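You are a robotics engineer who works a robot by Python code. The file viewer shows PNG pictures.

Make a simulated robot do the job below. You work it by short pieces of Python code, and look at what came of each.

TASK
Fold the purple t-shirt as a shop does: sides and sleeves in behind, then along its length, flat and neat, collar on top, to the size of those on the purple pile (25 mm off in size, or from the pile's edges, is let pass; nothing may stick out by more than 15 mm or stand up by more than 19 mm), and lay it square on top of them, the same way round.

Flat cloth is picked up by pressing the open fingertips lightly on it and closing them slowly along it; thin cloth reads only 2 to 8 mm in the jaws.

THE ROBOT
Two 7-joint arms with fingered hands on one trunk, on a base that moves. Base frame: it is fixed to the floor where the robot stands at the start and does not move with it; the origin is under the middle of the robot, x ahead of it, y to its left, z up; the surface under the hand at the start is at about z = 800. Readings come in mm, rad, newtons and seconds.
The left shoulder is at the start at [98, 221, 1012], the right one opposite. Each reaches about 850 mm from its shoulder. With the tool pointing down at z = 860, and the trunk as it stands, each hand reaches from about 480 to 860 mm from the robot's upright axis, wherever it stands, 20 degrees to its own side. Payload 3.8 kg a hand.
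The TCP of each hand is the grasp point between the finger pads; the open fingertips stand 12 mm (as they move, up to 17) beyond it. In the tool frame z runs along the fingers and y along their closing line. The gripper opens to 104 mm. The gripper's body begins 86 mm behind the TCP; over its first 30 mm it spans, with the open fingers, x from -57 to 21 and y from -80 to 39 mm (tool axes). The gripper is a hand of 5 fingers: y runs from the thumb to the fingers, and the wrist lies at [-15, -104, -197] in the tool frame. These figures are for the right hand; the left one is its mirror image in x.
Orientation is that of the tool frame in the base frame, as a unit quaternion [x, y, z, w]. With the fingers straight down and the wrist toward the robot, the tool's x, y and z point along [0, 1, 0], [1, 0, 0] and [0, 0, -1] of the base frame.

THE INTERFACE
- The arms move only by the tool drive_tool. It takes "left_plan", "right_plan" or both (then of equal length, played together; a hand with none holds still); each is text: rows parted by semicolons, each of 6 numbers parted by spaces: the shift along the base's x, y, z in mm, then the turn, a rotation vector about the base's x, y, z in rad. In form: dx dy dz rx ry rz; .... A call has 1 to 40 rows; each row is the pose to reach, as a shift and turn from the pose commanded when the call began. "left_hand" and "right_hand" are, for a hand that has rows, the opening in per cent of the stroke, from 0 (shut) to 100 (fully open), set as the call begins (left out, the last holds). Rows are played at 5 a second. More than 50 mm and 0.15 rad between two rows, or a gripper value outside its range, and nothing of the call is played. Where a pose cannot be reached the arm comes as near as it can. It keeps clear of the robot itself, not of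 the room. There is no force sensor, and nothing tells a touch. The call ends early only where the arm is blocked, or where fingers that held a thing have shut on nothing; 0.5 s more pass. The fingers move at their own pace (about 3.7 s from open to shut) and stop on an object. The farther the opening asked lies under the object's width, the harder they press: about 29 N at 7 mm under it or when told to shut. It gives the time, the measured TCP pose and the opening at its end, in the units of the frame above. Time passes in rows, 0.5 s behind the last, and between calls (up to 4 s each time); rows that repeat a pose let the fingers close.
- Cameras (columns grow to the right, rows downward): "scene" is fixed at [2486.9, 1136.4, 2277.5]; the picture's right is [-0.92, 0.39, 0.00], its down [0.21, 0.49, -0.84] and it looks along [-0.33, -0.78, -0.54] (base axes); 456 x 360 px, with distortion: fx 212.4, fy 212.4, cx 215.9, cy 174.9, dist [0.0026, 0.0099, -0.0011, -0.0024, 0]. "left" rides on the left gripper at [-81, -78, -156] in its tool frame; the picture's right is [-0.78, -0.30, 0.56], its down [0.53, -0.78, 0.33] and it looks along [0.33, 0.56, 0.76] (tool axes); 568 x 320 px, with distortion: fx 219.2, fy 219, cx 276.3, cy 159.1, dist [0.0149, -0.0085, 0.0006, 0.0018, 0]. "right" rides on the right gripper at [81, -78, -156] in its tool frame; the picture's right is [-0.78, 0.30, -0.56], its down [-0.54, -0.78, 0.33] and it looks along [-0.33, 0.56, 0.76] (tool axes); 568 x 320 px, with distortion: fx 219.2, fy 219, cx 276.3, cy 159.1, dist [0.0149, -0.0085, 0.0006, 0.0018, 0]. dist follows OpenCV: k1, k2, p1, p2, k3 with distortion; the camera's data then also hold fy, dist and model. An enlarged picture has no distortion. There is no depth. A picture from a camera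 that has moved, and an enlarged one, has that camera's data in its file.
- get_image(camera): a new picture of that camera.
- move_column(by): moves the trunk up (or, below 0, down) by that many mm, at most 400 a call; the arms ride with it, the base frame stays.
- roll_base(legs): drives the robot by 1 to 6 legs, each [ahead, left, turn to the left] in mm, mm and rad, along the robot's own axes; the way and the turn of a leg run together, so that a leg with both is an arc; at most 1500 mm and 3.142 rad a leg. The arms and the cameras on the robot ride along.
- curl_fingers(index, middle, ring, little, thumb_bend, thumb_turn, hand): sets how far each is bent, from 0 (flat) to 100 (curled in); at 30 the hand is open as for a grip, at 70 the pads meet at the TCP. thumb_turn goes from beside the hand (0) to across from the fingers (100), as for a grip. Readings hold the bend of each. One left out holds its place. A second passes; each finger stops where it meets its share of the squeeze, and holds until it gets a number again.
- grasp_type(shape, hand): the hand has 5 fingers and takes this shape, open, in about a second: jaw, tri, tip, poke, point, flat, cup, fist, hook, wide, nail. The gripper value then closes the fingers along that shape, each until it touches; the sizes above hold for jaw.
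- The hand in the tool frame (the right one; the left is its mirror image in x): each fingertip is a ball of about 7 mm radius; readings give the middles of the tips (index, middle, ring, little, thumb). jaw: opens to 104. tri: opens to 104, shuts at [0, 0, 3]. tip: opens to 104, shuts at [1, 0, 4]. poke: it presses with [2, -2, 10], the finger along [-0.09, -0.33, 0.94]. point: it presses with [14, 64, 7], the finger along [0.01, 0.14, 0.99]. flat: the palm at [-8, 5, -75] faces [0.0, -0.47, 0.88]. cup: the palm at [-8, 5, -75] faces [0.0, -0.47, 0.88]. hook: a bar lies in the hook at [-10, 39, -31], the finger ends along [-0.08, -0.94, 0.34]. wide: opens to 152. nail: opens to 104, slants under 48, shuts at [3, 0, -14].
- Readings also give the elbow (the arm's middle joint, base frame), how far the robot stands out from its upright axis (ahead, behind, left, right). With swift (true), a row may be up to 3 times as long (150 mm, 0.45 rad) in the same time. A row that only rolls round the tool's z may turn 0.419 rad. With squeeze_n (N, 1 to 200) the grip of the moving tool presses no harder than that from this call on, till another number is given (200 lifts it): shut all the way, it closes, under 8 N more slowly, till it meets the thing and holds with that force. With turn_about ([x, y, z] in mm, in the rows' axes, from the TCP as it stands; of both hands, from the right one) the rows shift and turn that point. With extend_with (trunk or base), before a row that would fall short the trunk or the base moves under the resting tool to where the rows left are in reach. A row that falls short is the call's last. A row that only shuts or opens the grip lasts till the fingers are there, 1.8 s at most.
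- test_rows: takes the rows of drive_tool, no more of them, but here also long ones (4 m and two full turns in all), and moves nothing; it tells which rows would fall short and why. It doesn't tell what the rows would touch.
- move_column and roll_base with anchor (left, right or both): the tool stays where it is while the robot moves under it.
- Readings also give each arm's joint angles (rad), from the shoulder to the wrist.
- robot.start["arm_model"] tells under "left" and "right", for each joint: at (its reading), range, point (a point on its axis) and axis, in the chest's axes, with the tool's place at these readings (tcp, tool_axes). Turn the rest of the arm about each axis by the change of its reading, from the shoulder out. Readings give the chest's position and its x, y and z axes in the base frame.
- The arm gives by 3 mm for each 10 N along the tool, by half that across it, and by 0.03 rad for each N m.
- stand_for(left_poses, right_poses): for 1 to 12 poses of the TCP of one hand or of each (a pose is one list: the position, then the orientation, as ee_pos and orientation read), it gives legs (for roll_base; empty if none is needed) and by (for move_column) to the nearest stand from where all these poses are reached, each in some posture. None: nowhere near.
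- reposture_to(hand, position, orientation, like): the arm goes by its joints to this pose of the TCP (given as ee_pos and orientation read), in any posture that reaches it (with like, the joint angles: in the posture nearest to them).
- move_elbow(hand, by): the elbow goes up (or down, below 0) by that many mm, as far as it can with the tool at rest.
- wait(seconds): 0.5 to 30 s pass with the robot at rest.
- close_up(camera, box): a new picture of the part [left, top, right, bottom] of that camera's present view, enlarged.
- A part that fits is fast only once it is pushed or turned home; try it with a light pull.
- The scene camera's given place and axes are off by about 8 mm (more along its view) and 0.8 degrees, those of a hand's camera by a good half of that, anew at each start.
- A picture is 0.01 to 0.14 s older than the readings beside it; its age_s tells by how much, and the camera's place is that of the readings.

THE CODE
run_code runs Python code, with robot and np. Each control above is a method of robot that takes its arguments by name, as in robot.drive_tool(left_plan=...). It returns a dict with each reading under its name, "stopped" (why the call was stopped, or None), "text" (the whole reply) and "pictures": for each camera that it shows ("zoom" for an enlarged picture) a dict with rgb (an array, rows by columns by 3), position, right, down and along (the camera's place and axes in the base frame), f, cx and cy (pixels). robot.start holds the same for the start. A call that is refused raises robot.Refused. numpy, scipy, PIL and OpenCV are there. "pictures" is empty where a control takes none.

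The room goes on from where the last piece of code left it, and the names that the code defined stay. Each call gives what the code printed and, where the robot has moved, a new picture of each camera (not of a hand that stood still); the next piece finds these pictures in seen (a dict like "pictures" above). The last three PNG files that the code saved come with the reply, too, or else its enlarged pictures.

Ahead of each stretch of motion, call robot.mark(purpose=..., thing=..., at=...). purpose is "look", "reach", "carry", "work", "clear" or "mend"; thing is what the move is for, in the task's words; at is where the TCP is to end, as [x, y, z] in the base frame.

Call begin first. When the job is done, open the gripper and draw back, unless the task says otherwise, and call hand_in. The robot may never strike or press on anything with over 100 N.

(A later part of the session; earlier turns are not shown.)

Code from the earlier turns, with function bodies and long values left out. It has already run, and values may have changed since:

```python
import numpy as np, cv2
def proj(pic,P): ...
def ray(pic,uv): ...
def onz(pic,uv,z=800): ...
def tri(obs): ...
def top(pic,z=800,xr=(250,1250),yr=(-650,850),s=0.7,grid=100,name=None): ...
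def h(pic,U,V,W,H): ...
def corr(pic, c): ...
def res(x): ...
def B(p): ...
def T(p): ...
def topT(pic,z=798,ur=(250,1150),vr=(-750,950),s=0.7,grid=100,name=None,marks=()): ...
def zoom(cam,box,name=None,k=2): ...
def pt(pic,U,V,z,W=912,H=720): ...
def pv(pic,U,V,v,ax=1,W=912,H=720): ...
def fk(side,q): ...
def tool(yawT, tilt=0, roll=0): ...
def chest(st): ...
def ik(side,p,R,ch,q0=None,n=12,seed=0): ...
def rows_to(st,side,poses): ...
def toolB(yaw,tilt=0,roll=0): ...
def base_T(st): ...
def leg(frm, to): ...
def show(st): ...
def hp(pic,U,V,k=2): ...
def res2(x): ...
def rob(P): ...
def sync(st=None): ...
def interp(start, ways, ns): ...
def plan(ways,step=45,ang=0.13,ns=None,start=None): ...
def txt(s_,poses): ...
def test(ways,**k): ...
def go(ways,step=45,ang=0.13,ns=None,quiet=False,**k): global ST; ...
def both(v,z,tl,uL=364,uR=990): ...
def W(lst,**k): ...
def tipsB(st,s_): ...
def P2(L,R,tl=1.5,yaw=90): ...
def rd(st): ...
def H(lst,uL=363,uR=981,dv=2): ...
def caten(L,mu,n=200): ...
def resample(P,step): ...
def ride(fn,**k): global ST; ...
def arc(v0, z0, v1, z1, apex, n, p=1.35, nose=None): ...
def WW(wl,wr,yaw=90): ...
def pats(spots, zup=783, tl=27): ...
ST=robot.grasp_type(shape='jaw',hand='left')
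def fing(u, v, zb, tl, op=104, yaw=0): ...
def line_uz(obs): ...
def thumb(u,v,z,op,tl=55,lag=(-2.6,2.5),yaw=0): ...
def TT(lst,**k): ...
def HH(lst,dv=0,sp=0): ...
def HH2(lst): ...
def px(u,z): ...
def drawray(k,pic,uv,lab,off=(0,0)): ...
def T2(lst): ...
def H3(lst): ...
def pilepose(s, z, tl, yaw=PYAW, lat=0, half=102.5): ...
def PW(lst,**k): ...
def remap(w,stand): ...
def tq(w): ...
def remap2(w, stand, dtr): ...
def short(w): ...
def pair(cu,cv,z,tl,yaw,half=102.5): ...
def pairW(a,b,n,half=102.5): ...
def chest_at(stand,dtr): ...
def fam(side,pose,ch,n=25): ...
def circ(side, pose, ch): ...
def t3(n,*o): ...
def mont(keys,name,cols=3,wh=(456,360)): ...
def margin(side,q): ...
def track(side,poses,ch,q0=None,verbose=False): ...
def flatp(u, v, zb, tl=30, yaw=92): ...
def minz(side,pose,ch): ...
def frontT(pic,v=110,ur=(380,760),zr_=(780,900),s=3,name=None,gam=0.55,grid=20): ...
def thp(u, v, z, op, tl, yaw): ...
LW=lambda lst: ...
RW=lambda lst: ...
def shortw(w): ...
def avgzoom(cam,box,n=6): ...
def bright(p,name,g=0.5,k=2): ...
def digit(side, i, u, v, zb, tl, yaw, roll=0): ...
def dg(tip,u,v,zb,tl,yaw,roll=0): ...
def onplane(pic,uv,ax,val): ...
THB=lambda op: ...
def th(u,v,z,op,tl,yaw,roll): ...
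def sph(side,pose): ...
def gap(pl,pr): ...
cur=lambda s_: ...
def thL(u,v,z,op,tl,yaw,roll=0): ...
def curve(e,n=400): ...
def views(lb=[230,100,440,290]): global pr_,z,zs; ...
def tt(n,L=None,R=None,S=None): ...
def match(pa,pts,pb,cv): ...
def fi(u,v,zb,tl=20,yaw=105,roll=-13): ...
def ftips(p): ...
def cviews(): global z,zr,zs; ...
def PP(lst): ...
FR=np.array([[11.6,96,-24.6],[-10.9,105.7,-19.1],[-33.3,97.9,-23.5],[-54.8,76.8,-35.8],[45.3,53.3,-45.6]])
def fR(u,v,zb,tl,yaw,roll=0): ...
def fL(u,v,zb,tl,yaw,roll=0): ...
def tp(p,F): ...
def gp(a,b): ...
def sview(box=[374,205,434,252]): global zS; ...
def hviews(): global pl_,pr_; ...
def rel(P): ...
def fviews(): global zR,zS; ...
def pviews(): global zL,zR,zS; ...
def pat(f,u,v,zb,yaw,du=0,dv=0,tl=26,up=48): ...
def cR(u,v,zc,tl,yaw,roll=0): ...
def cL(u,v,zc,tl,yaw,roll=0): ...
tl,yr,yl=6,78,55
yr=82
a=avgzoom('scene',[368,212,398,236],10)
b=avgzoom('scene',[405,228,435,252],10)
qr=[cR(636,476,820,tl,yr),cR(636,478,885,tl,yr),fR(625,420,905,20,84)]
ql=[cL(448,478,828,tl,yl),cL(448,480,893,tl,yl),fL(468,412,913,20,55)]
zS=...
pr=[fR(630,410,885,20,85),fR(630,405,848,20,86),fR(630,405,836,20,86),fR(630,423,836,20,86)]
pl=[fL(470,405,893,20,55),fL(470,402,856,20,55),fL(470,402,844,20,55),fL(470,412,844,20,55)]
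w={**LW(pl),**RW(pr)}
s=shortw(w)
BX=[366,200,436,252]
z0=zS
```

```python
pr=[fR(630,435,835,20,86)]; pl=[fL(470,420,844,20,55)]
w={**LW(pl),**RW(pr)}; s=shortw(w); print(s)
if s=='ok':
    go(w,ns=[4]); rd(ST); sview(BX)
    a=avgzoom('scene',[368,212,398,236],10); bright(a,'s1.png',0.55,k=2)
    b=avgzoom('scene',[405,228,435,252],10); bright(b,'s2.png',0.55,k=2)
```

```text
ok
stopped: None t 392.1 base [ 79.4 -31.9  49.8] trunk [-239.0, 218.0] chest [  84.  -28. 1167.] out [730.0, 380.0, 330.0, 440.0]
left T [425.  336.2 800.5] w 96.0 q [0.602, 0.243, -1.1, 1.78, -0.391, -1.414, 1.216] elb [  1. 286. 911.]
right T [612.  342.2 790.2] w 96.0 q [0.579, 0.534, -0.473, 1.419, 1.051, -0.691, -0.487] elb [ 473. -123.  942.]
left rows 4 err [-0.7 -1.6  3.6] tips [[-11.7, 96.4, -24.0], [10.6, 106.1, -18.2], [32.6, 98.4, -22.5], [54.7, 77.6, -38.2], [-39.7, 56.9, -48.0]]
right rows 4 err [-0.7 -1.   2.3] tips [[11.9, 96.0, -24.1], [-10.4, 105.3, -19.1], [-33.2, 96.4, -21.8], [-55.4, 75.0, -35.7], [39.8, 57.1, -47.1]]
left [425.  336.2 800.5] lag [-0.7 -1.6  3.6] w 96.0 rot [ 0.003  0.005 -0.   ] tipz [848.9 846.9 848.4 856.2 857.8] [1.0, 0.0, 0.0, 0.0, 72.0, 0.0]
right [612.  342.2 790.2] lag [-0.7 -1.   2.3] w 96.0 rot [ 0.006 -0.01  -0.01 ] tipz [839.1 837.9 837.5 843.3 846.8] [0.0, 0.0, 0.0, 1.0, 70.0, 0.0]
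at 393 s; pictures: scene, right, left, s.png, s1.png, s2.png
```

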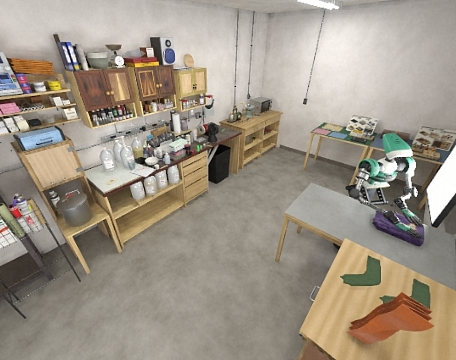

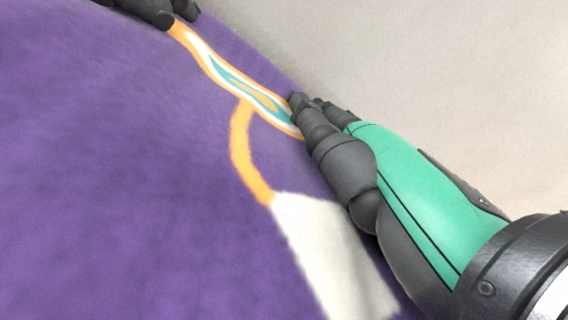

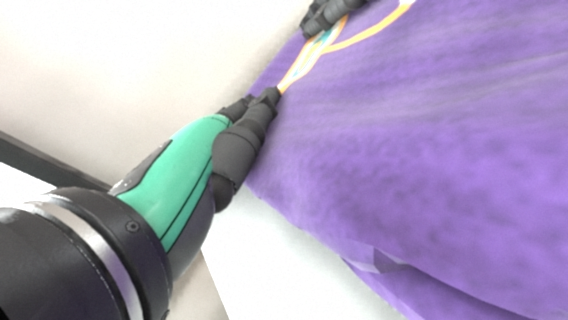

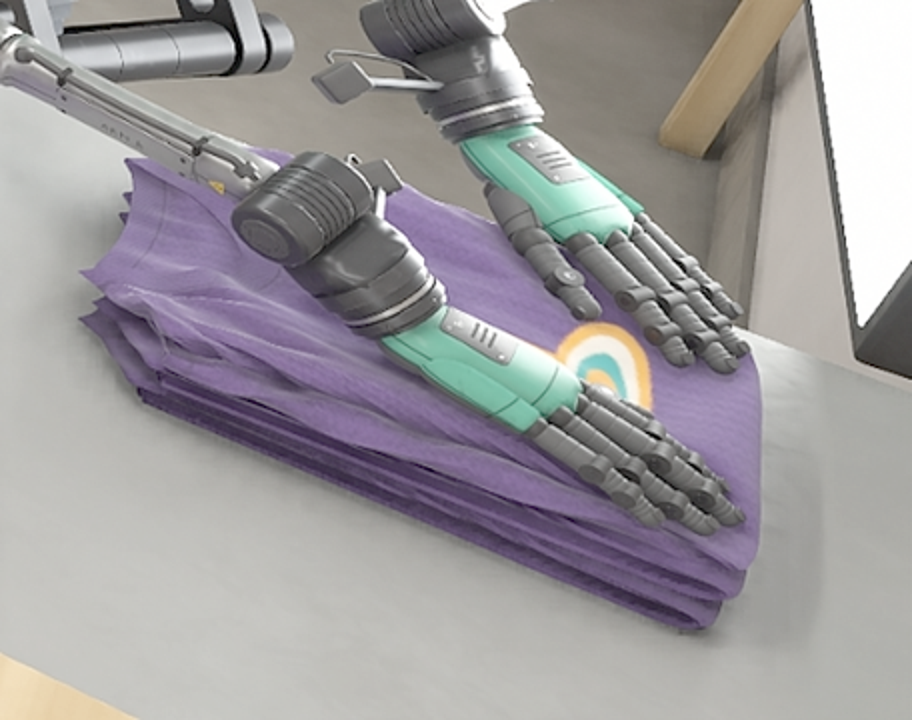

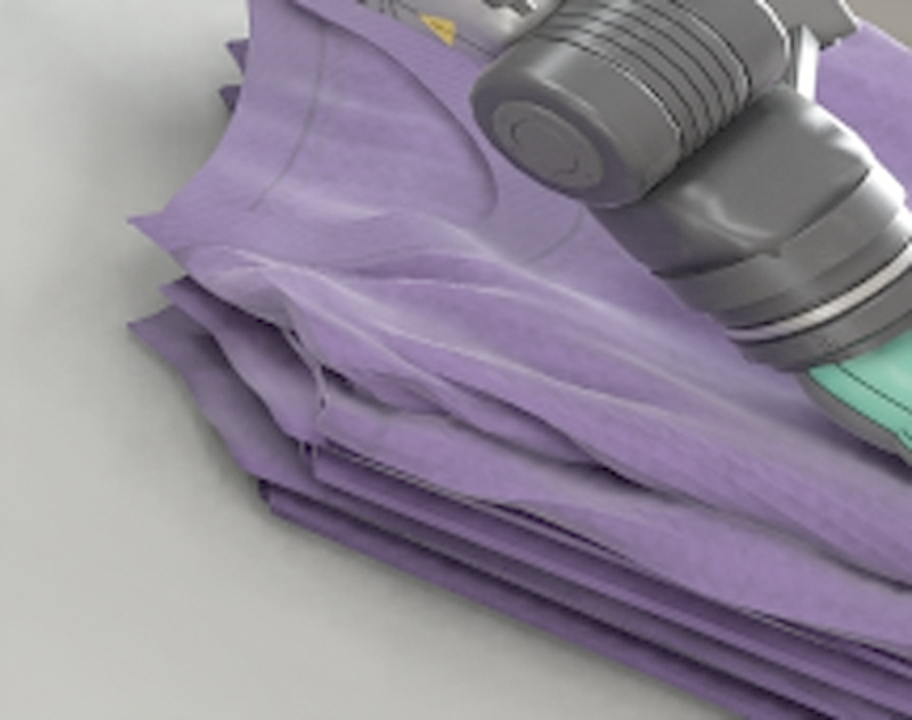

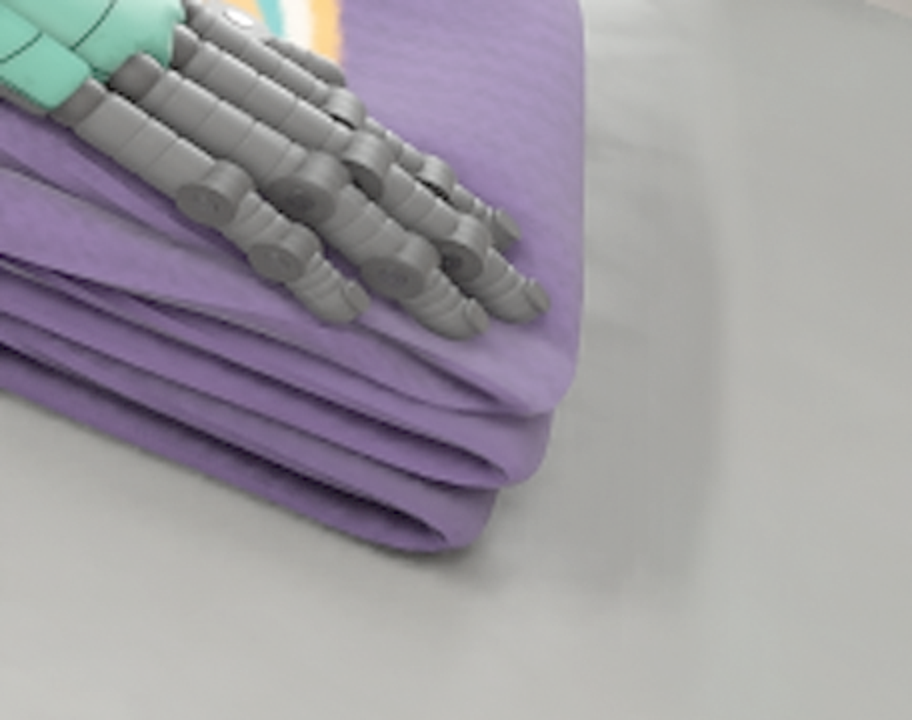

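```python
pr=[fR(630,434,856,20,86),fR(640,340,905,24,88)]; pl=[fL(470,419,864,20,55),fL(462,350,915,24,48)]
w={**LW(pl),**RW(pr)}; s=shortw(w); print(s,gp(pl[1],pr[1]))
if s=='ok':
    go(w,ns=[2,4]); rd(ST); sview(BX)
    a=avgzoom('scene',[368,212,398,236],10); bright(a,'s1.png',0.55,k=2)
    b=avgzoom('scene',[405,220,440,252],10); bright(b,'s2.png',0.55,k=2)
```

```text
ok [104.  18.  18.]
stopped: None t 394.8 base [ 79.4 -31.9  49.8] trunk [-239.0, 218.0] chest [  85.  -26. 1166.] out [660.0, 380.0, 340.0, 500.0]
left T [409.4 275.8 863.7] w 0.0 q [0.595, 0.262, -1.171, 2.042, -0.426, -1.543, 1.119] elb [ -5. 286. 909.]
right T [625.6 251.4 852.3] w 96.0 q [0.335, 0.81, -0.255, 1.733, 1.326, -0.726, -0.562] elb [ 483. -218.  966.]
left rows 6 err [-1.3 -0.9  2.1] tips [[-12.4, 96.4, -24.6], [10.6, 106.1, -18.2], [31.7, 97.2, -23.6], [54.7, 77.6, -38.2], [-39.5, 56.4, -46.8]]
right rows 6 err [-0.4 -0.3  0.7] tips [[11.9, 95.8, -25.3], [-10.6, 102.9, -16.1], [-32.9, 96.5, -23.5], [-55.4, 75.0, -35.7], [39.8, 57.1, -47.1]]
left [409.4 275.8 863.7] lag [-1.3 -0.9  2.1] w 0.0 rot [-0.001  0.015 -0.002] tipz [917.4 915.6 917.2 923.1 921.6] [0.0, 0.0, 0.0, 0.0, 70.0, 0.0]
right [625.6 251.4 852.3] lag [-0.4 -0.3  0.7] w 96.0 rot [ 0.001 -0.003 -0.006] tipz [907.5 902.  906.2 908.6 911.5] [1.0, 1.0, 0.0, 1.0, 70.0, 0.0]
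at 395 s; pictures: scene, right, left, s.png, s1.png, s2.png
```

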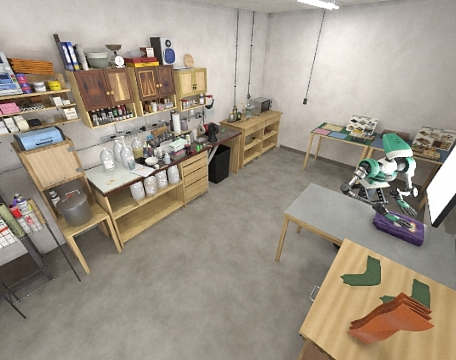

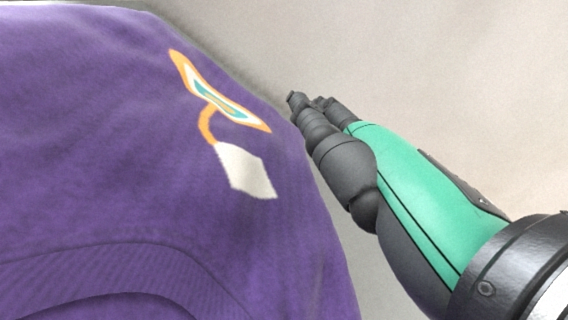

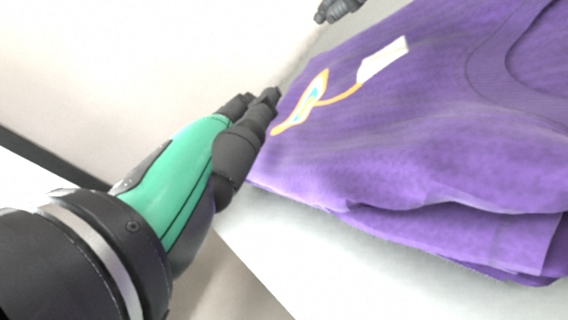

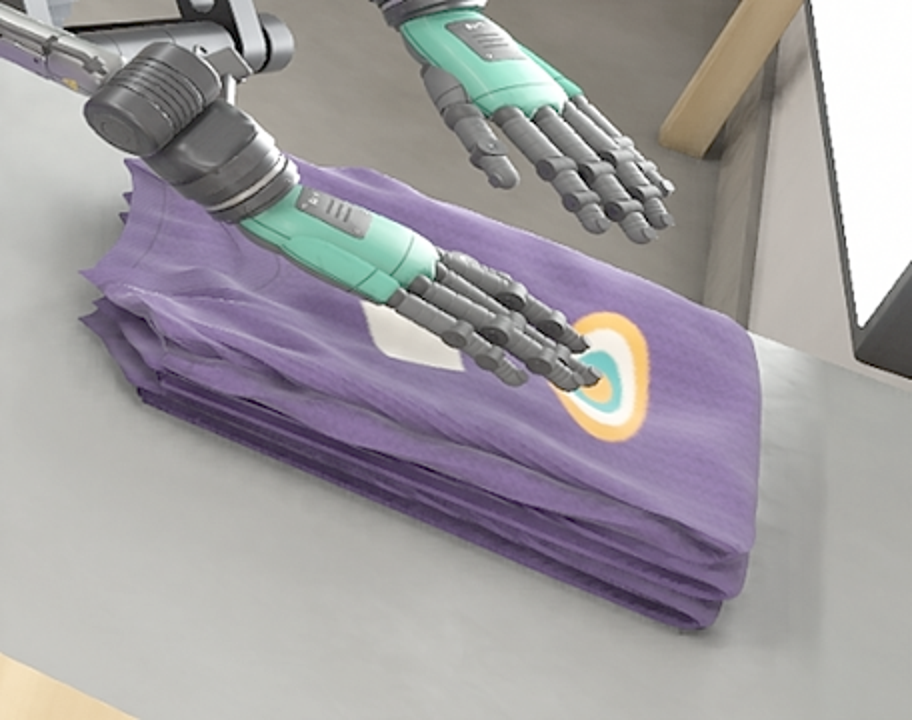

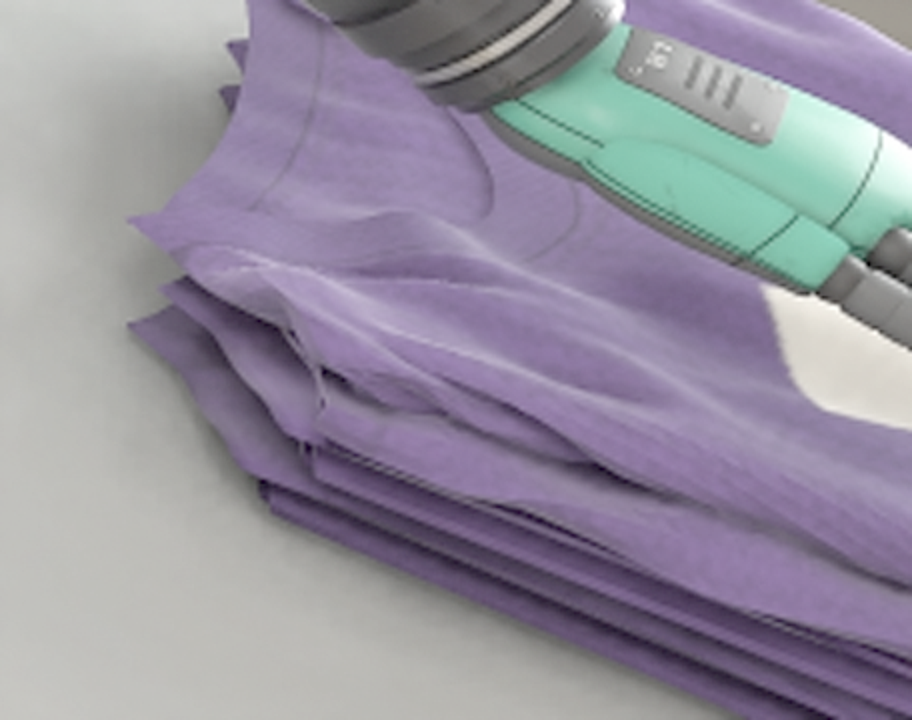

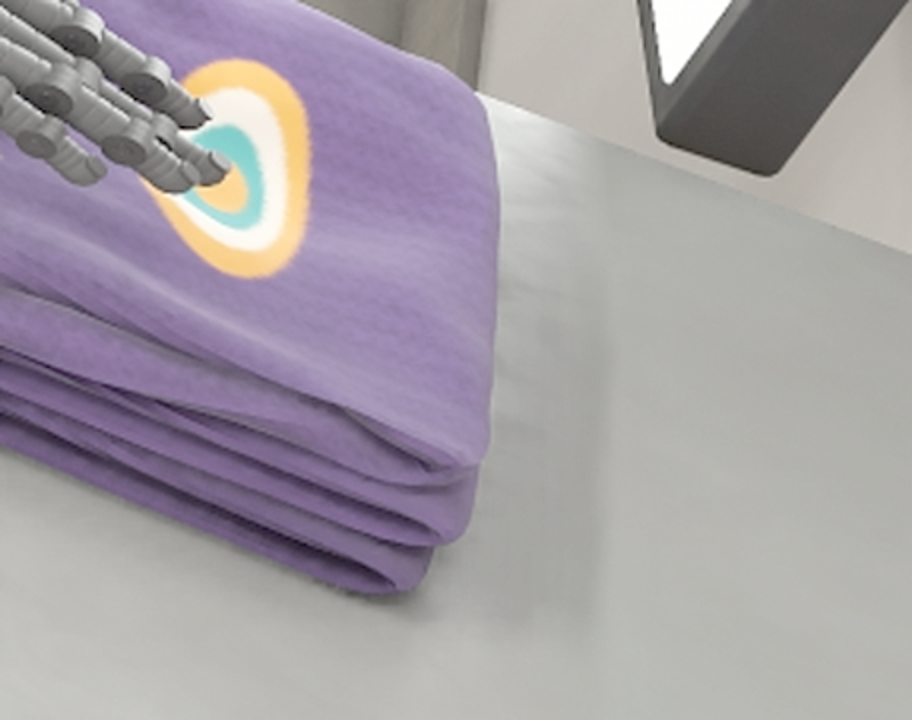

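```python
for n,uv,zz_ in [('top tip',(160,292),817),('top near tip',(225,44),817),('low tip',(127,325),797),('shirt tip',(126,219),833),('top sh',(313,475),817),('hem corner',(320,440),832)]: print(n,onplane(a,hp(0,*uv),2,zz_).round(0))
print('near tip',onplane(zS,hp(0,125,158),2,836).round(0))
for n,uv,zz_ in [('top nose',(474,490),822),('shirt nose',(489,440),838),('shirt nose',(499,220),838),('shirt nose',(488,115),838),('low nose',(433,560),803)]: print(n,onplane(b,hp(0,*uv),2,zz_).round(0))
zL=avgzoom('left',[240,0,568,320],4); bright(zL,'l.png',1.1,k=2)
```

```text
top tip [640.  91. 817.]
top near tip [493.  83. 817.]
low tip [635.  88. 797.]
shirt tip [632.  75. 833.]
top sh [699. 142. 817.]
hem corner [701. 139. 832.]
near tip [476.  76. 836.]
top nose [642. 446. 822.]
shirt nose [630. 444. 838.]
shirt nose [485. 440. 838.]
shirt nose [415. 434. 838.]
low nose [667. 443. 803.]
at 395 s; pictures: l.png
```

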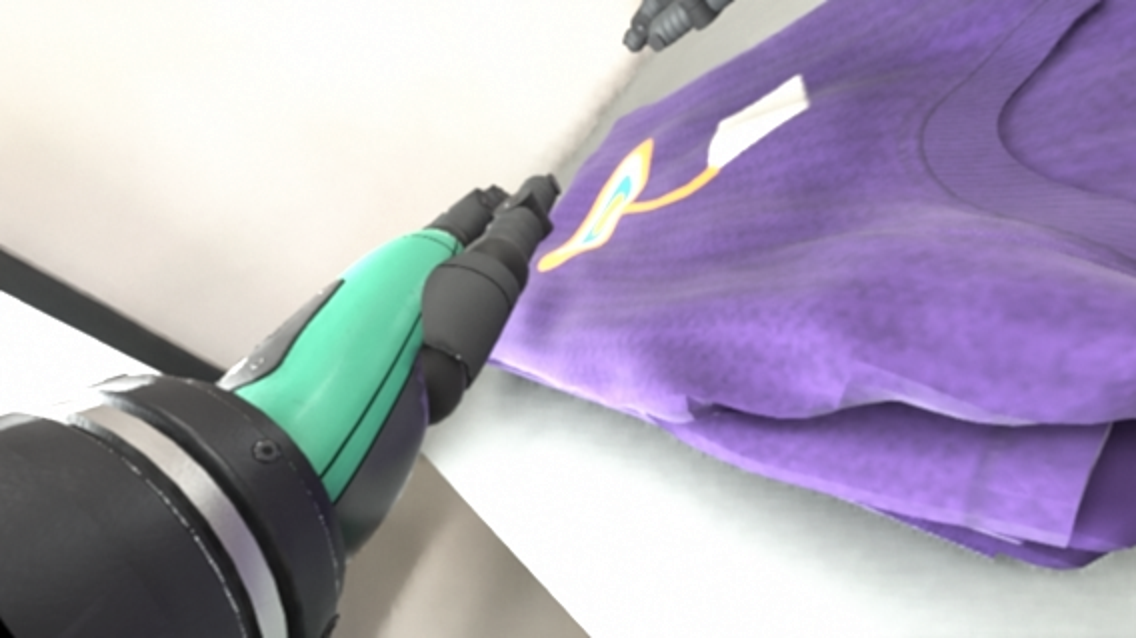

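```python
robot.mark(purpose='work',thing='purple t-shirt, press flat',at=B(np.array([645,110,785.])).tolist())
LA=pat(fL,548,425,845,45,dv=0); LB=pat(fL,562,345,846,40); LC=pat(fL,572,268,846,32)
RA=[fR(662,185,888,26,90),fR(662,180,860,26,90),fR(662,181,838,26,90),fR(662,192,837,26,90),fR(662,192,837,26,90),fR(662,192,878,26,90)]
pl=LA+LB; pr=RA+[fR(680,170,900,26,90)]*6
print([gp(a_,b_)[0] for a_,b_ in zip(pl,pr)]); print(gp(LC[3],pr[-1]))
w={**LW(LA),**RW(RA)}; s=shortw({**LW(pl+LC),**RW(pr+pr[-6:])}); print(s)
print(track('left',PP([LA[0],LA[3],LB[3],LC[3]]),chest(ST))[0])
if s=='ok':
    go(w,ns=[4,2,3,3,1,2]); rd(ST); sview(BX)
    a=avgzoom('scene',[368,212,398,236],10); bright(a,'s1.png',0.55,k=2)
```

```text
[np.float64(179.0), np.float64(182.0), np.float64(183.0), np.float64(176.0), np.float64(176.0), np.float64(176.0), np.float64(176.0), np.float64(175.0), np.float64(176.0), np.float64(176.0), np.float64(176.0), np.float64(176.0)]
[153.  18.  18.]
ok
[(0, 0.59, [35, 302, 932]), (0, 0.58, [31, 293, 924]), (0, 0.52, [40, 271, 915]), (0, 0.49, [41, 259, 910])]
stopped: None t 398.3 base [ 79.4 -31.8  49.8] trunk [-239.0, 218.0] chest [  85.  -27. 1166.] out [660.0, 380.0, 320.0, 540.0]
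left T [493.2 355.4 830.3] w 0.0 q [0.737, 0.187, -1.094, 1.632, -0.328, -1.194, 1.127] elb [ 34. 301. 930.]
right T [651.2 104.7 822.5] w 0.0 q [-0.201, 0.873, 0.241, 1.763, 1.806, -0.805, -1.098] elb [ 435. -310.  980.]
left rows 15 err [-1.2 -0.6  1.8] tips [[-12.4, 96.4, -24.6], [10.6, 106.1, -18.2], [31.9, 97.8, -24.8], [54.7, 77.6, -38.2], [-43.6, 56.4, -46.9]]
right rows 15 err [ 0.1 -0.6  1. ] tips [[12.2, 96.2, -24.5], [-10.6, 105.4, -20.5], [-33.2, 97.7, -24.1], [-55.4, 75.0, -35.7], [39.8, 57.1, -47.1]]
left [493.2 355.4 830.3] lag [-1.2 -0.6  1.8] w 0.0 rot [-0.002  0.013 -0.001] tipz [886.8 885.3 887.9 891.5 889.5] [0.0, 0.0, 0.0, 0.0, 32.0, 0.0]
right [651.2 104.7 822.5] lag [ 0.1 -0.6  1. ] w 0.0 rot [-0.001 -0.006 -0.009] tipz [879.5 880.1 880.1 880.7 882.6] [0.0, 0.0, 0.0, 1.0, 70.0, 0.0]
at 398 s; pictures: scene, right, left, s.png, s1.png
```

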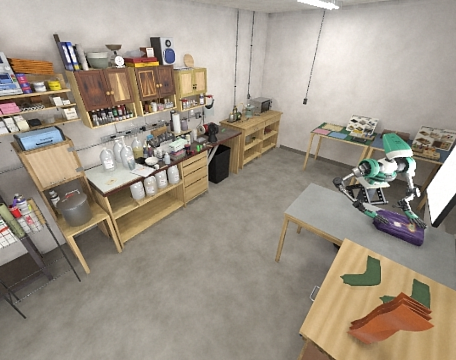

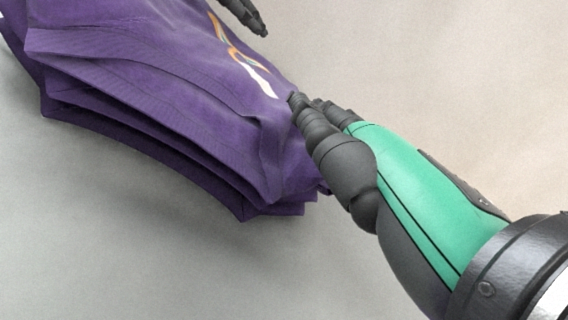

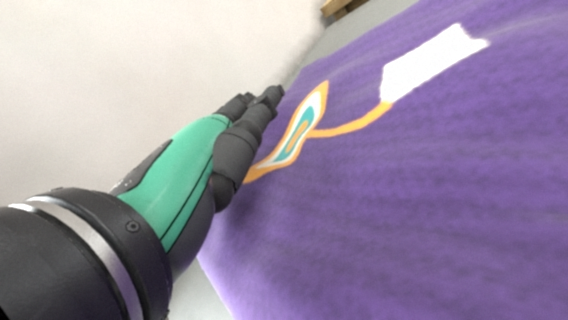

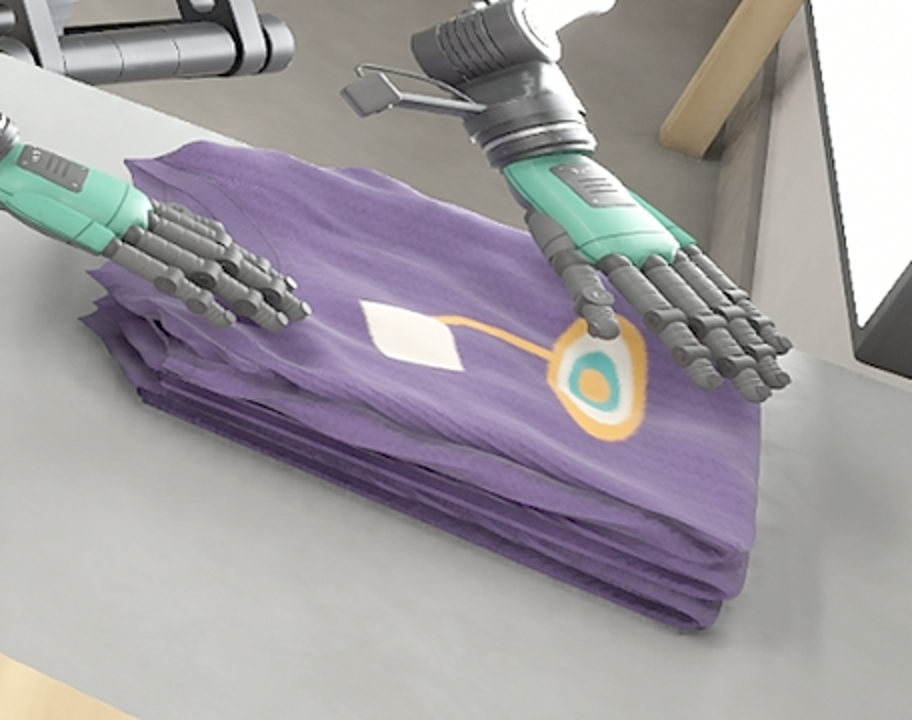

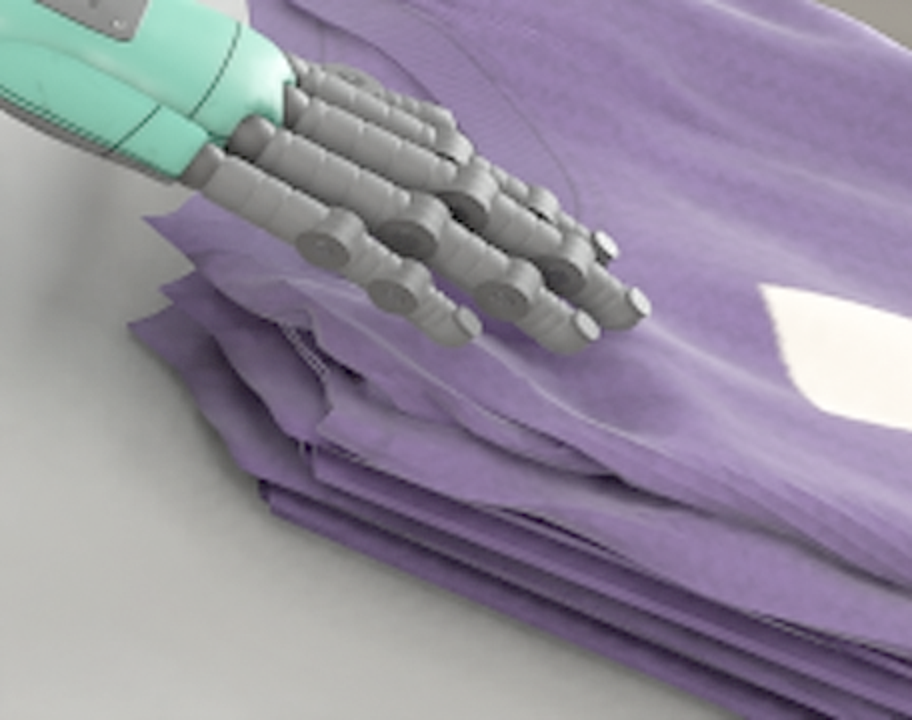

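```python
RB=[fR(612,172,886,26,90),fR(612,172,860,26,90),fR(612,174,842,26,90),fR(612,179,837,26,90),fR(612,180,837,26,90),fR(612,180,880,26,90)]
RC=[fR(612,130,905,26,90)]*6
pl=LB+LC; pr=RB+RC
g=[gp(a_,b_)[0] for a_,b_ in zip(pl,pr)]; print(g)
w={**LW(pl),**RW(pr)}; s=shortw(w); print(s)
if s=='ok' and min(g)>25:
    go(w,ns=[2,1,2,1,1,1,2,1,2,1,1,2]); rd(ST); sview(BX)
    zR=avgzoom('right',[0,0,330,240],5); bright(zR,'r.png',0.55,k=2)
```

```text
[np.float64(115.0), np.float64(116.0), np.float64(116.0), np.float64(113.0), np.float64(113.0), np.float64(112.0), np.float64(125.0), np.float64(123.0), np.float64(124.0), np.float64(125.0), np.float64(125.0), np.float64(124.0)]
ok
stopped: None t 402.2 base [ 79.4 -31.9  49.8] trunk [-239.0, 218.0] chest [  85.  -27. 1167.] out [560.0, 380.0, 310.0, 540.0]
left T [503.1 211.8 832. ] w 0.0 q [0.672, 0.082, -1.265, 1.731, -0.389, -1.234, 1.098] elb [ 48. 266. 916.]
right T [600.8  42.6 849.5] w 0.0 q [-0.572, 0.757, 0.581, 2.026, 1.827, -0.869, -1.096] elb [ 371. -360.  992.]
left rows 17 err [-1.2 -1.1  2.5] tips [[-12.4, 96.4, -24.6], [10.5, 105.5, -19.1], [31.9, 97.8, -24.8], [54.7, 77.6, -38.2], [-39.6, 55.9, -47.0]]
right rows 17 err [-0.3 -0.8  1. ] tips [[12.2, 96.2, -24.5], [-10.4, 106.2, -19.1], [-33.2, 97.7, -24.1], [-55.4, 75.0, -35.7], [39.8, 57.1, -47.1]]
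left [503.1 211.8 832. ] lag [-1.2 -1.1  2.5] w 0.0 rot [-0.001  0.01   0.002] tipz [888.6 887.7 889.6 893.1 891.3] [0.0, 0.0, 0.0, 0.0, 71.0, 0.0]
right [600.8  42.6 849.5] lag [-0.3 -0.8  1. ] w 0.0 rot [-0.001 -0.004 -0.009] tipz [906.6 906.2 907.1 907.6 909.7] [0.0, 0.0, 0.0, 1.0, 70.0, 0.0]
at 402 s; pictures: scene, right, left, s.png, r.png
```

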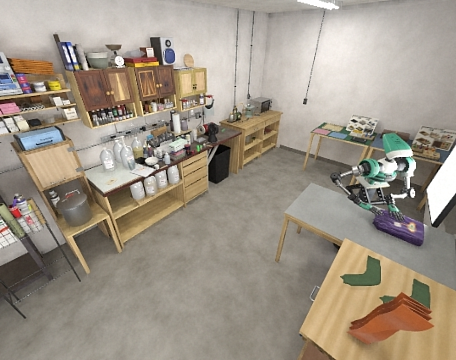

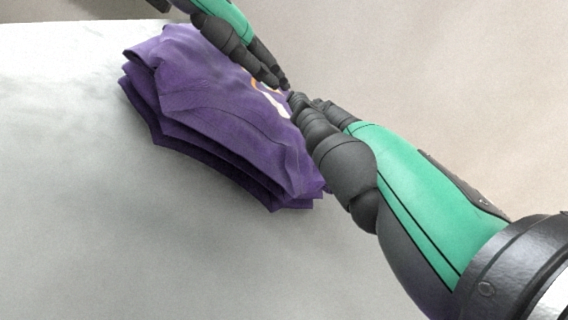

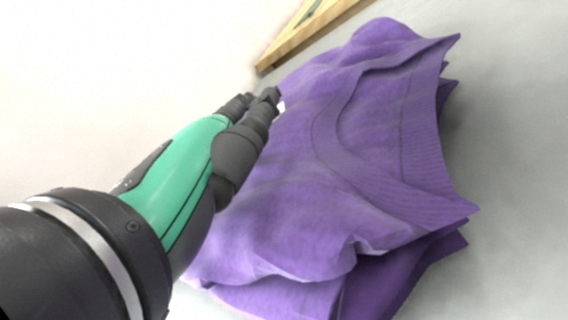

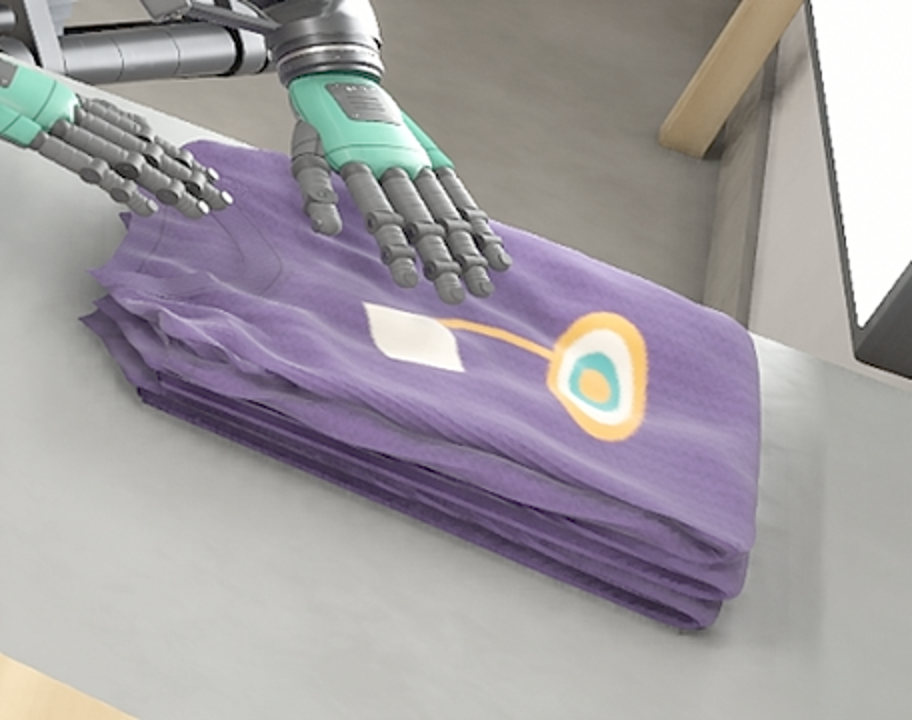

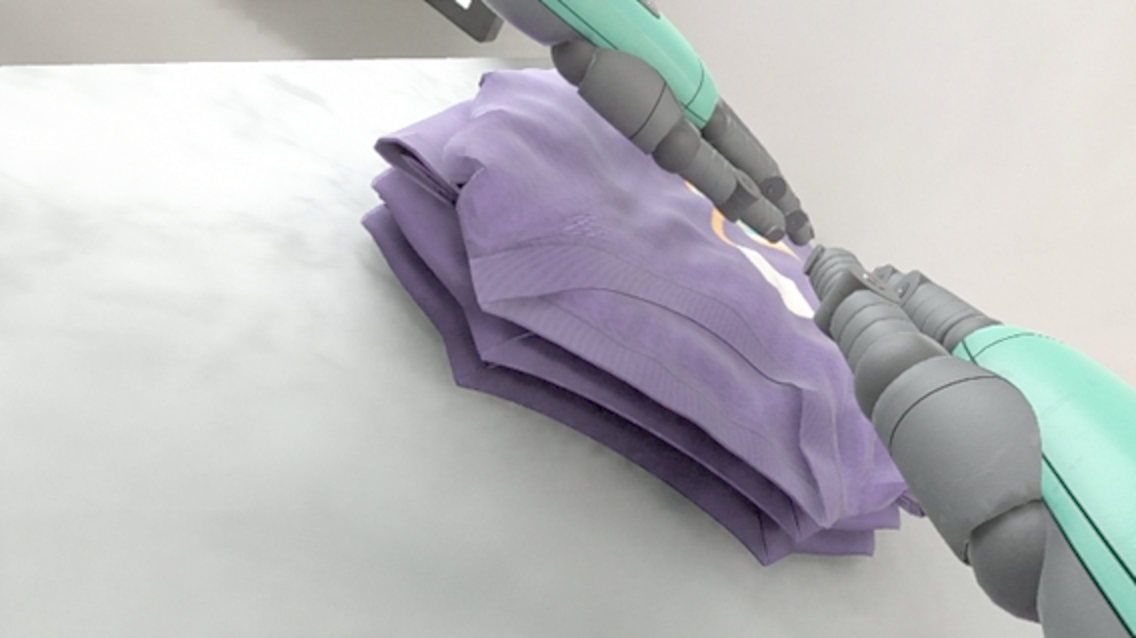

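```python
zL=avgzoom('left',[170,130,500,320],4); bright(zL,'l.png',1.0,k=2)
zR=avgzoom('right',[105,15,215,130],6); bright(zR,'r.png',0.7,k=2)
RN=[fR(560,160,900,26,92),fR(482,185,890,26,96),fR(480,190,868,26,96),fR(468,192,848,26,96),fR(464,192,836,26,96),fR(464,192,836,26,96),fR(464,192,880,26,96)]
LN=[fL(520,330,950,26,40),fL(470,390,990,24,48)]+[fL(470,390,990,24,48)]*5
print([gp(a_,b_)[0] for a_,b_ in zip(LN,RN)]); print(shortw({**LW(LN),**RW(RN)})); print(track('left',PP(LN[:2]),chest(ST))[0]); print(tp(RN[4],FR))
```

```text
[np.float64(125.0), np.float64(136.0), np.float64(151.0), np.float64(158.0), np.float64(165.0), np.float64(165.0), np.float64(134.0)]
ok
[(0, 0.56, [28, 289, 921]), (0, 0.4, [16, 307, 928])]
[[443, 179, 844], [464, 192, 843], [487, 185, 844], [511, 163, 845], [414, 128, 844]]
at 402 s; pictures: scene, l.png, r.png
```

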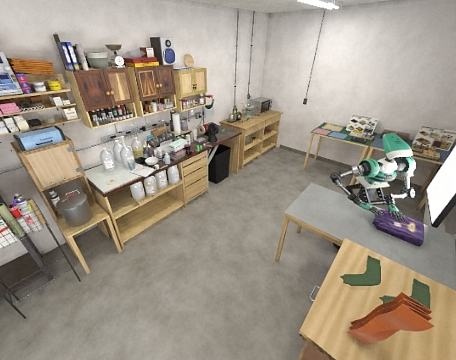

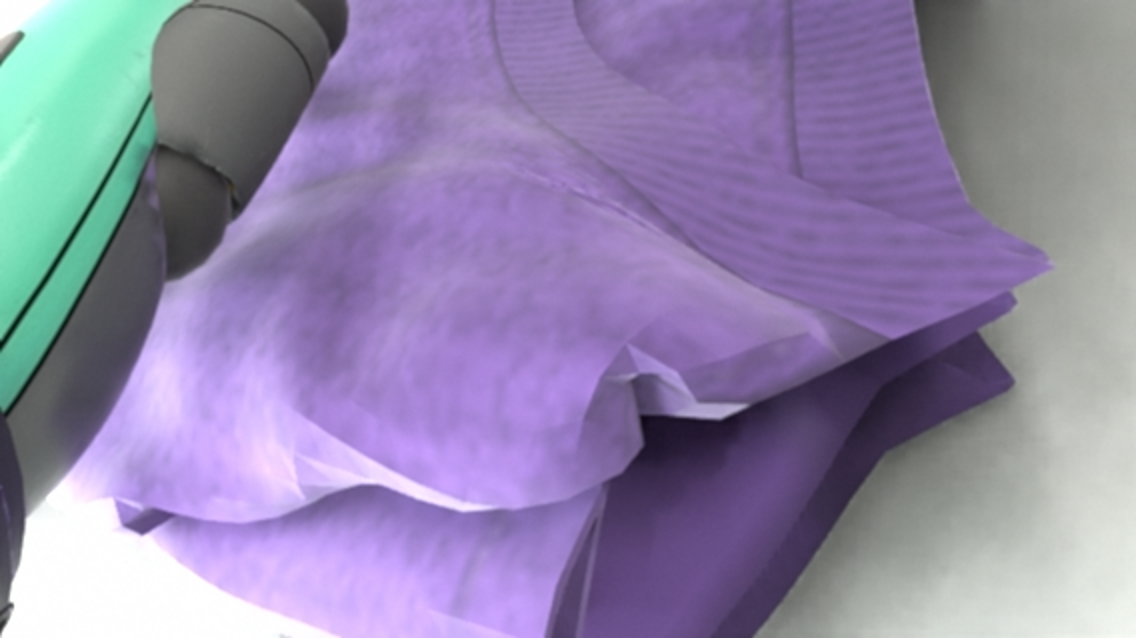

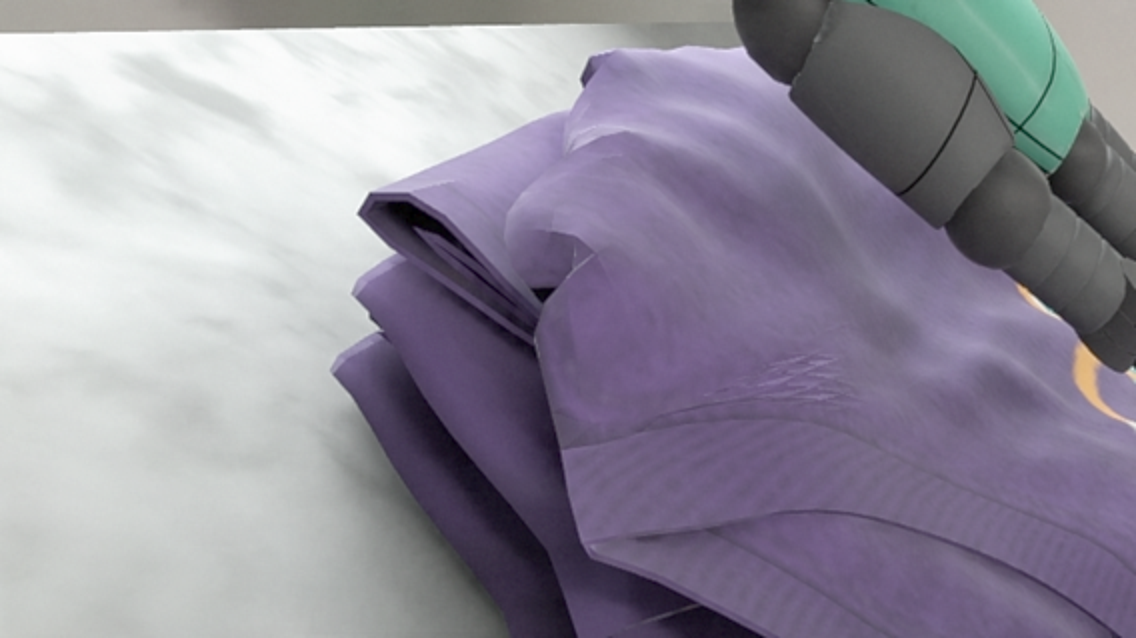

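```python
t3('notch',(zL,(630,345)),(zR,(592,253)))
t3('tip',(zL,(1053,265)),(zR,(587,548)))
t3('bulge',(zL,(118,500)),(zR,(592,58)))
t3('wave',(zL,(365,483)),(zR,(622,135)))
t3('low tip',(zL,(1013,383)),(zR,(520,660)))
w={**LW(LN),**RW(RN)}
go(w,ns=[3,3,1,2,2,1,2]); rd(ST); sview(BX)
zL=avgzoom('left',[200,20,568,320],4); bright(zL,'l.png',1.0,k=2)
zR=avgzoom('right',[150,0,450,260],5); bright(zR,'r.png',0.7,k=2)
```

```text
notch [457. 116. 860.] [4.9 4.9]
tip [484.  80. 836.] [4.6 4.6]
bulge [416. 210. 858.] [7.4 7.4]
wave [438. 157. 860.] [0.7 0.7]
low tip [483.  89. 804.] [5.5 5.5]
stopped: None t 405.6 base [ 79.4 -31.8  49.8] trunk [-239.0, 218.0] chest [  85.  -27. 1167.] out [580.0, 380.0, 340.0, 500.0]
left T [418.2 315.9 938.6] w 0.0 q [0.71, 0.237, -1.016, 2.093, -0.265, -1.621, 0.967] elb [ 18. 307. 929.]
right T [462.4 103.9 824.4] w 0.0 q [-0.668, 0.749, 0.286, 2.318, 1.508, -0.616, -0.92] elb [ 353. -370.  996.]
left rows 14 err [-0.5 -0.8  2. ] tips [[-12.4, 96.4, -24.6], [11.0, 105.7, -19.0], [31.9, 97.8, -24.8], [54.7, 77.6, -38.2], [-39.6, 55.9, -47.0]]
right rows 14 err [ 0.2 -0.8  0.9] tips [[12.2, 96.2, -24.5], [-10.0, 105.6, -19.3], [-33.2, 97.7, -24.1], [-55.4, 75.0, -35.7], [39.8, 57.1, -47.1]]
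left [418.2 315.9 938.6] lag [-0.5 -0.8  2. ] w 0.0 rot [-0.001  0.012 -0.   ] tipz [992.5 991.3 993.6 998.  996.7] [0.0, 0.0, 0.0, 0.0, 71.0, 0.0]
right [462.4 103.9 824.4] lag [ 0.2 -0.8  0.9] w 0.0 rot [ 0.003 -0.003 -0.01 ] tipz [881.7 881.3 882.2 882.7 884.7] [0.0, 0.0, 0.0, 1.0, 70.0, 0.0]
at 406 s; pictures: scene, right, left, s.png, l.png, r.png
```

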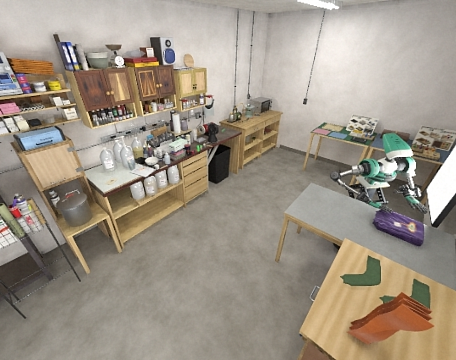

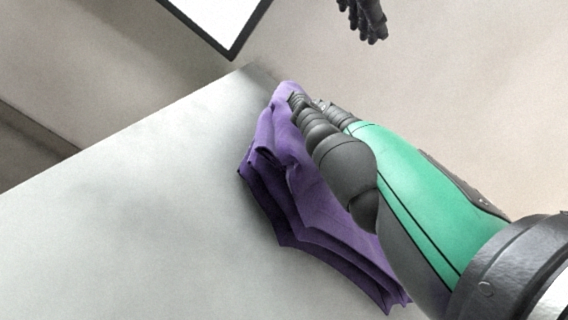

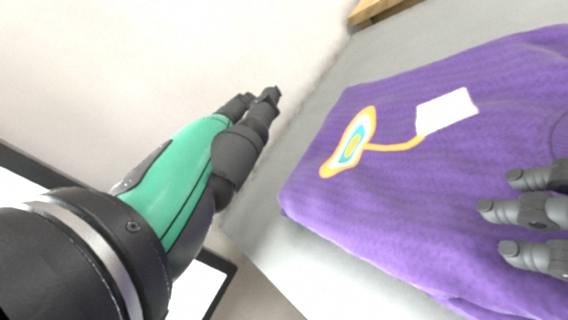

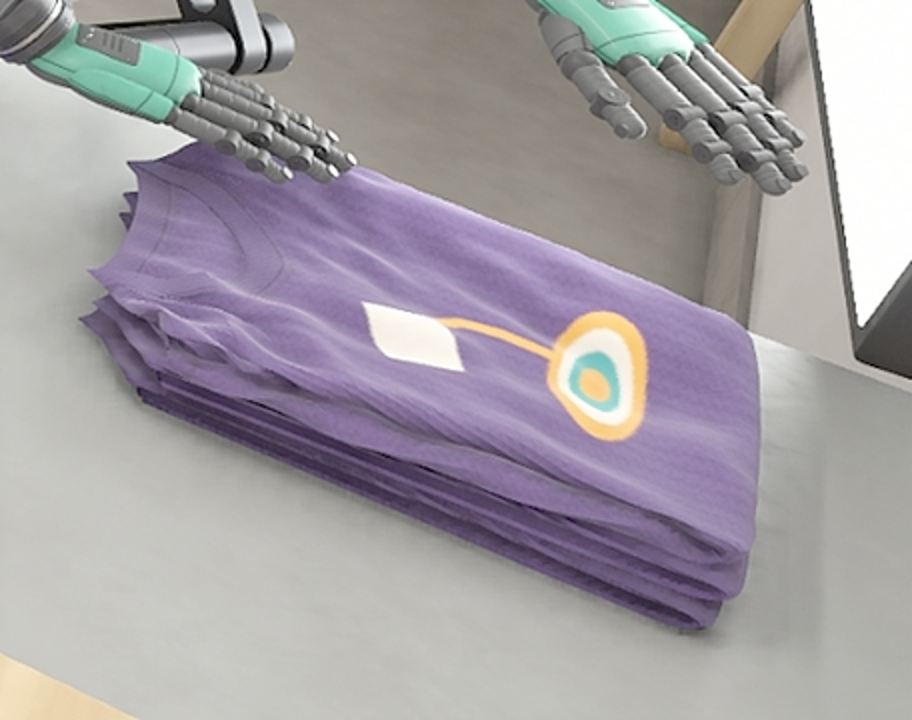

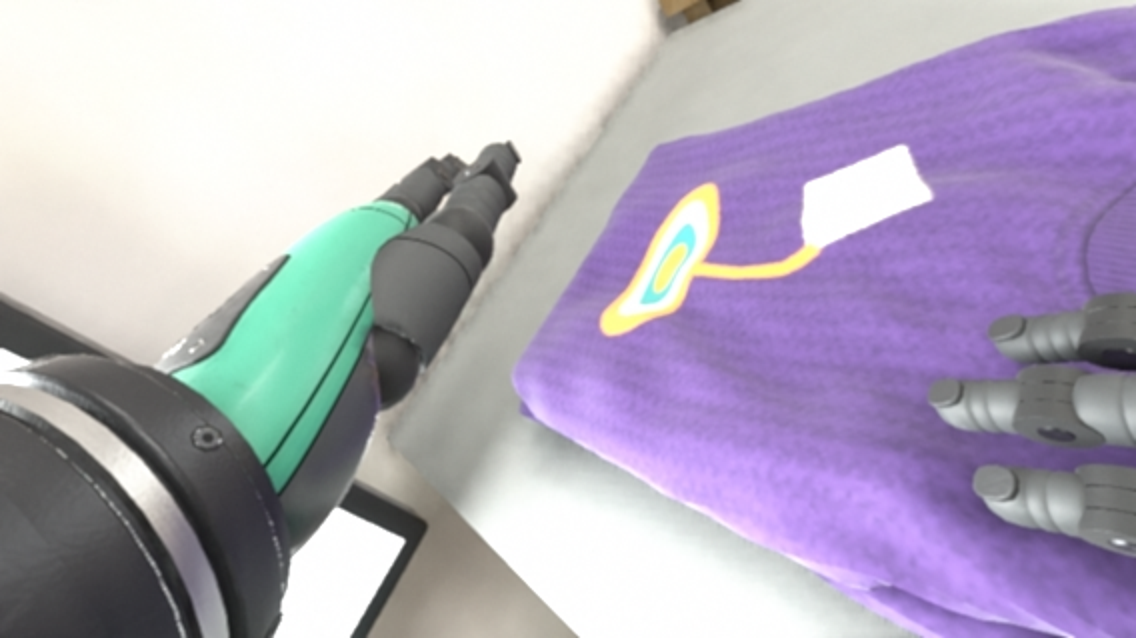

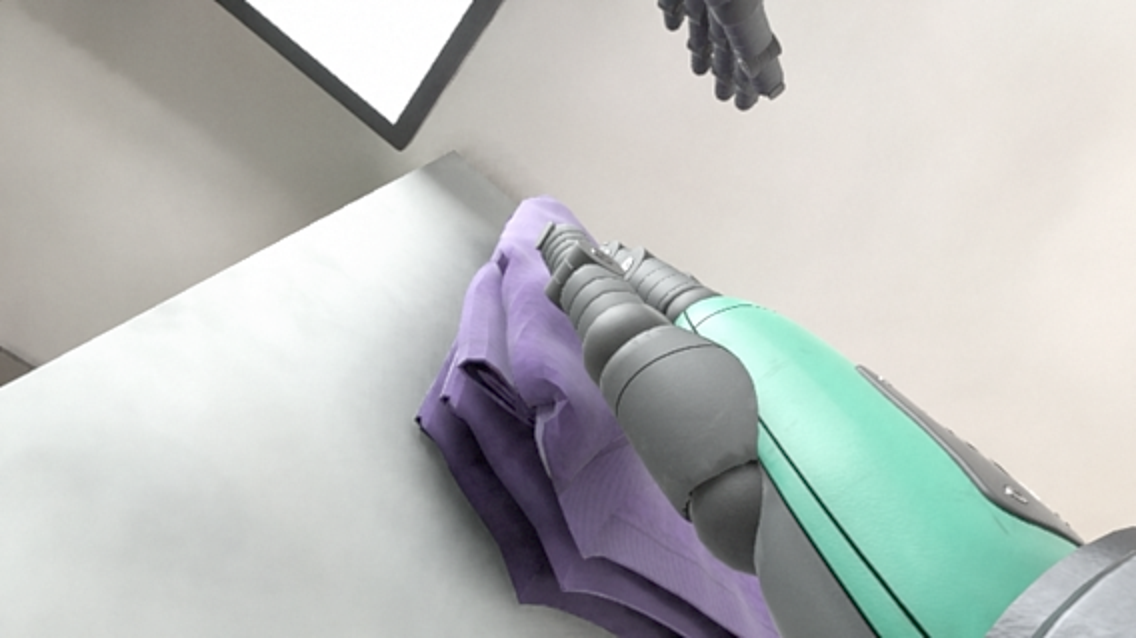

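```python
robot.mark(purpose='look',thing='purple t-shirt on the pile',at=B(np.array([650,250,1005.])).tolist())
pr=[(520,130,900,20,94),(655,255,1005,8,90)]; pl=[fL(420,390,1000,24,52),fL(370,400,1010,24,55)]
w={**LW(pl),**RW(pr)}; s=shortw(w); print(s,[gp(a_,b_)[0] for a_,b_ in zip(pl,pr)],track('left',PP(pl),chest(ST))[0]); print(shortw(RW([(585,255,1005,8,90)])),shortw(RW([(655,185,1005,8,90)])),shortw(RW([(725,255,1005,8,90)])))
if s=='ok':
    go(w,ns=[3,5]); 
    V1=avgzoom('right',[0,0,568,320],4); bright(V1,'r.png',0.6); print(T(V1['position']))
```

```text
ok [np.float64(132.0), np.float64(214.0)] [(0, 0.27, [-5, 307, 923]), (0, 0.12, [-35, 313, 922])]
ok ok ok
stopped: None t 407.8 base [ 79.4 -31.8  49.8] trunk [-239.0, 218.0] chest [  85.  -27. 1167.] out [690.0, 380.0, 380.0, 510.0]
left T [326.9 320.2 958.9] w 0.0 q [0.614, 0.394, -0.983, 2.395, -0.319, -1.82, 0.993] elb [-34. 316. 924.]
right T [ 654.7  254.1 1006. ] w 0.0 q [0.956, 0.86, -0.452, 1.627, 1.311, -1.302, -0.293] elb [ 549. -149. 1047.]
left rows 8 err [-1.  -0.9  2.3] tips [[-12.4, 96.4, -24.6], [11.0, 105.7, -19.0], [31.9, 97.8, -24.8], [54.7, 77.6, -38.2], [-39.6, 55.9, -47.0]]
right rows 8 err [-0.3 -0.9  1. ] tips [[12.2, 96.2, -24.5], [-10.0, 105.6, -19.3], [-33.0, 96.8, -23.6], [-55.4, 75.0, -35.7], [39.8, 57.1, -47.1]]
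[ 568.0189  155.6152 1144.6826]
at 408 s; pictures: scene, right, left, r.png
```

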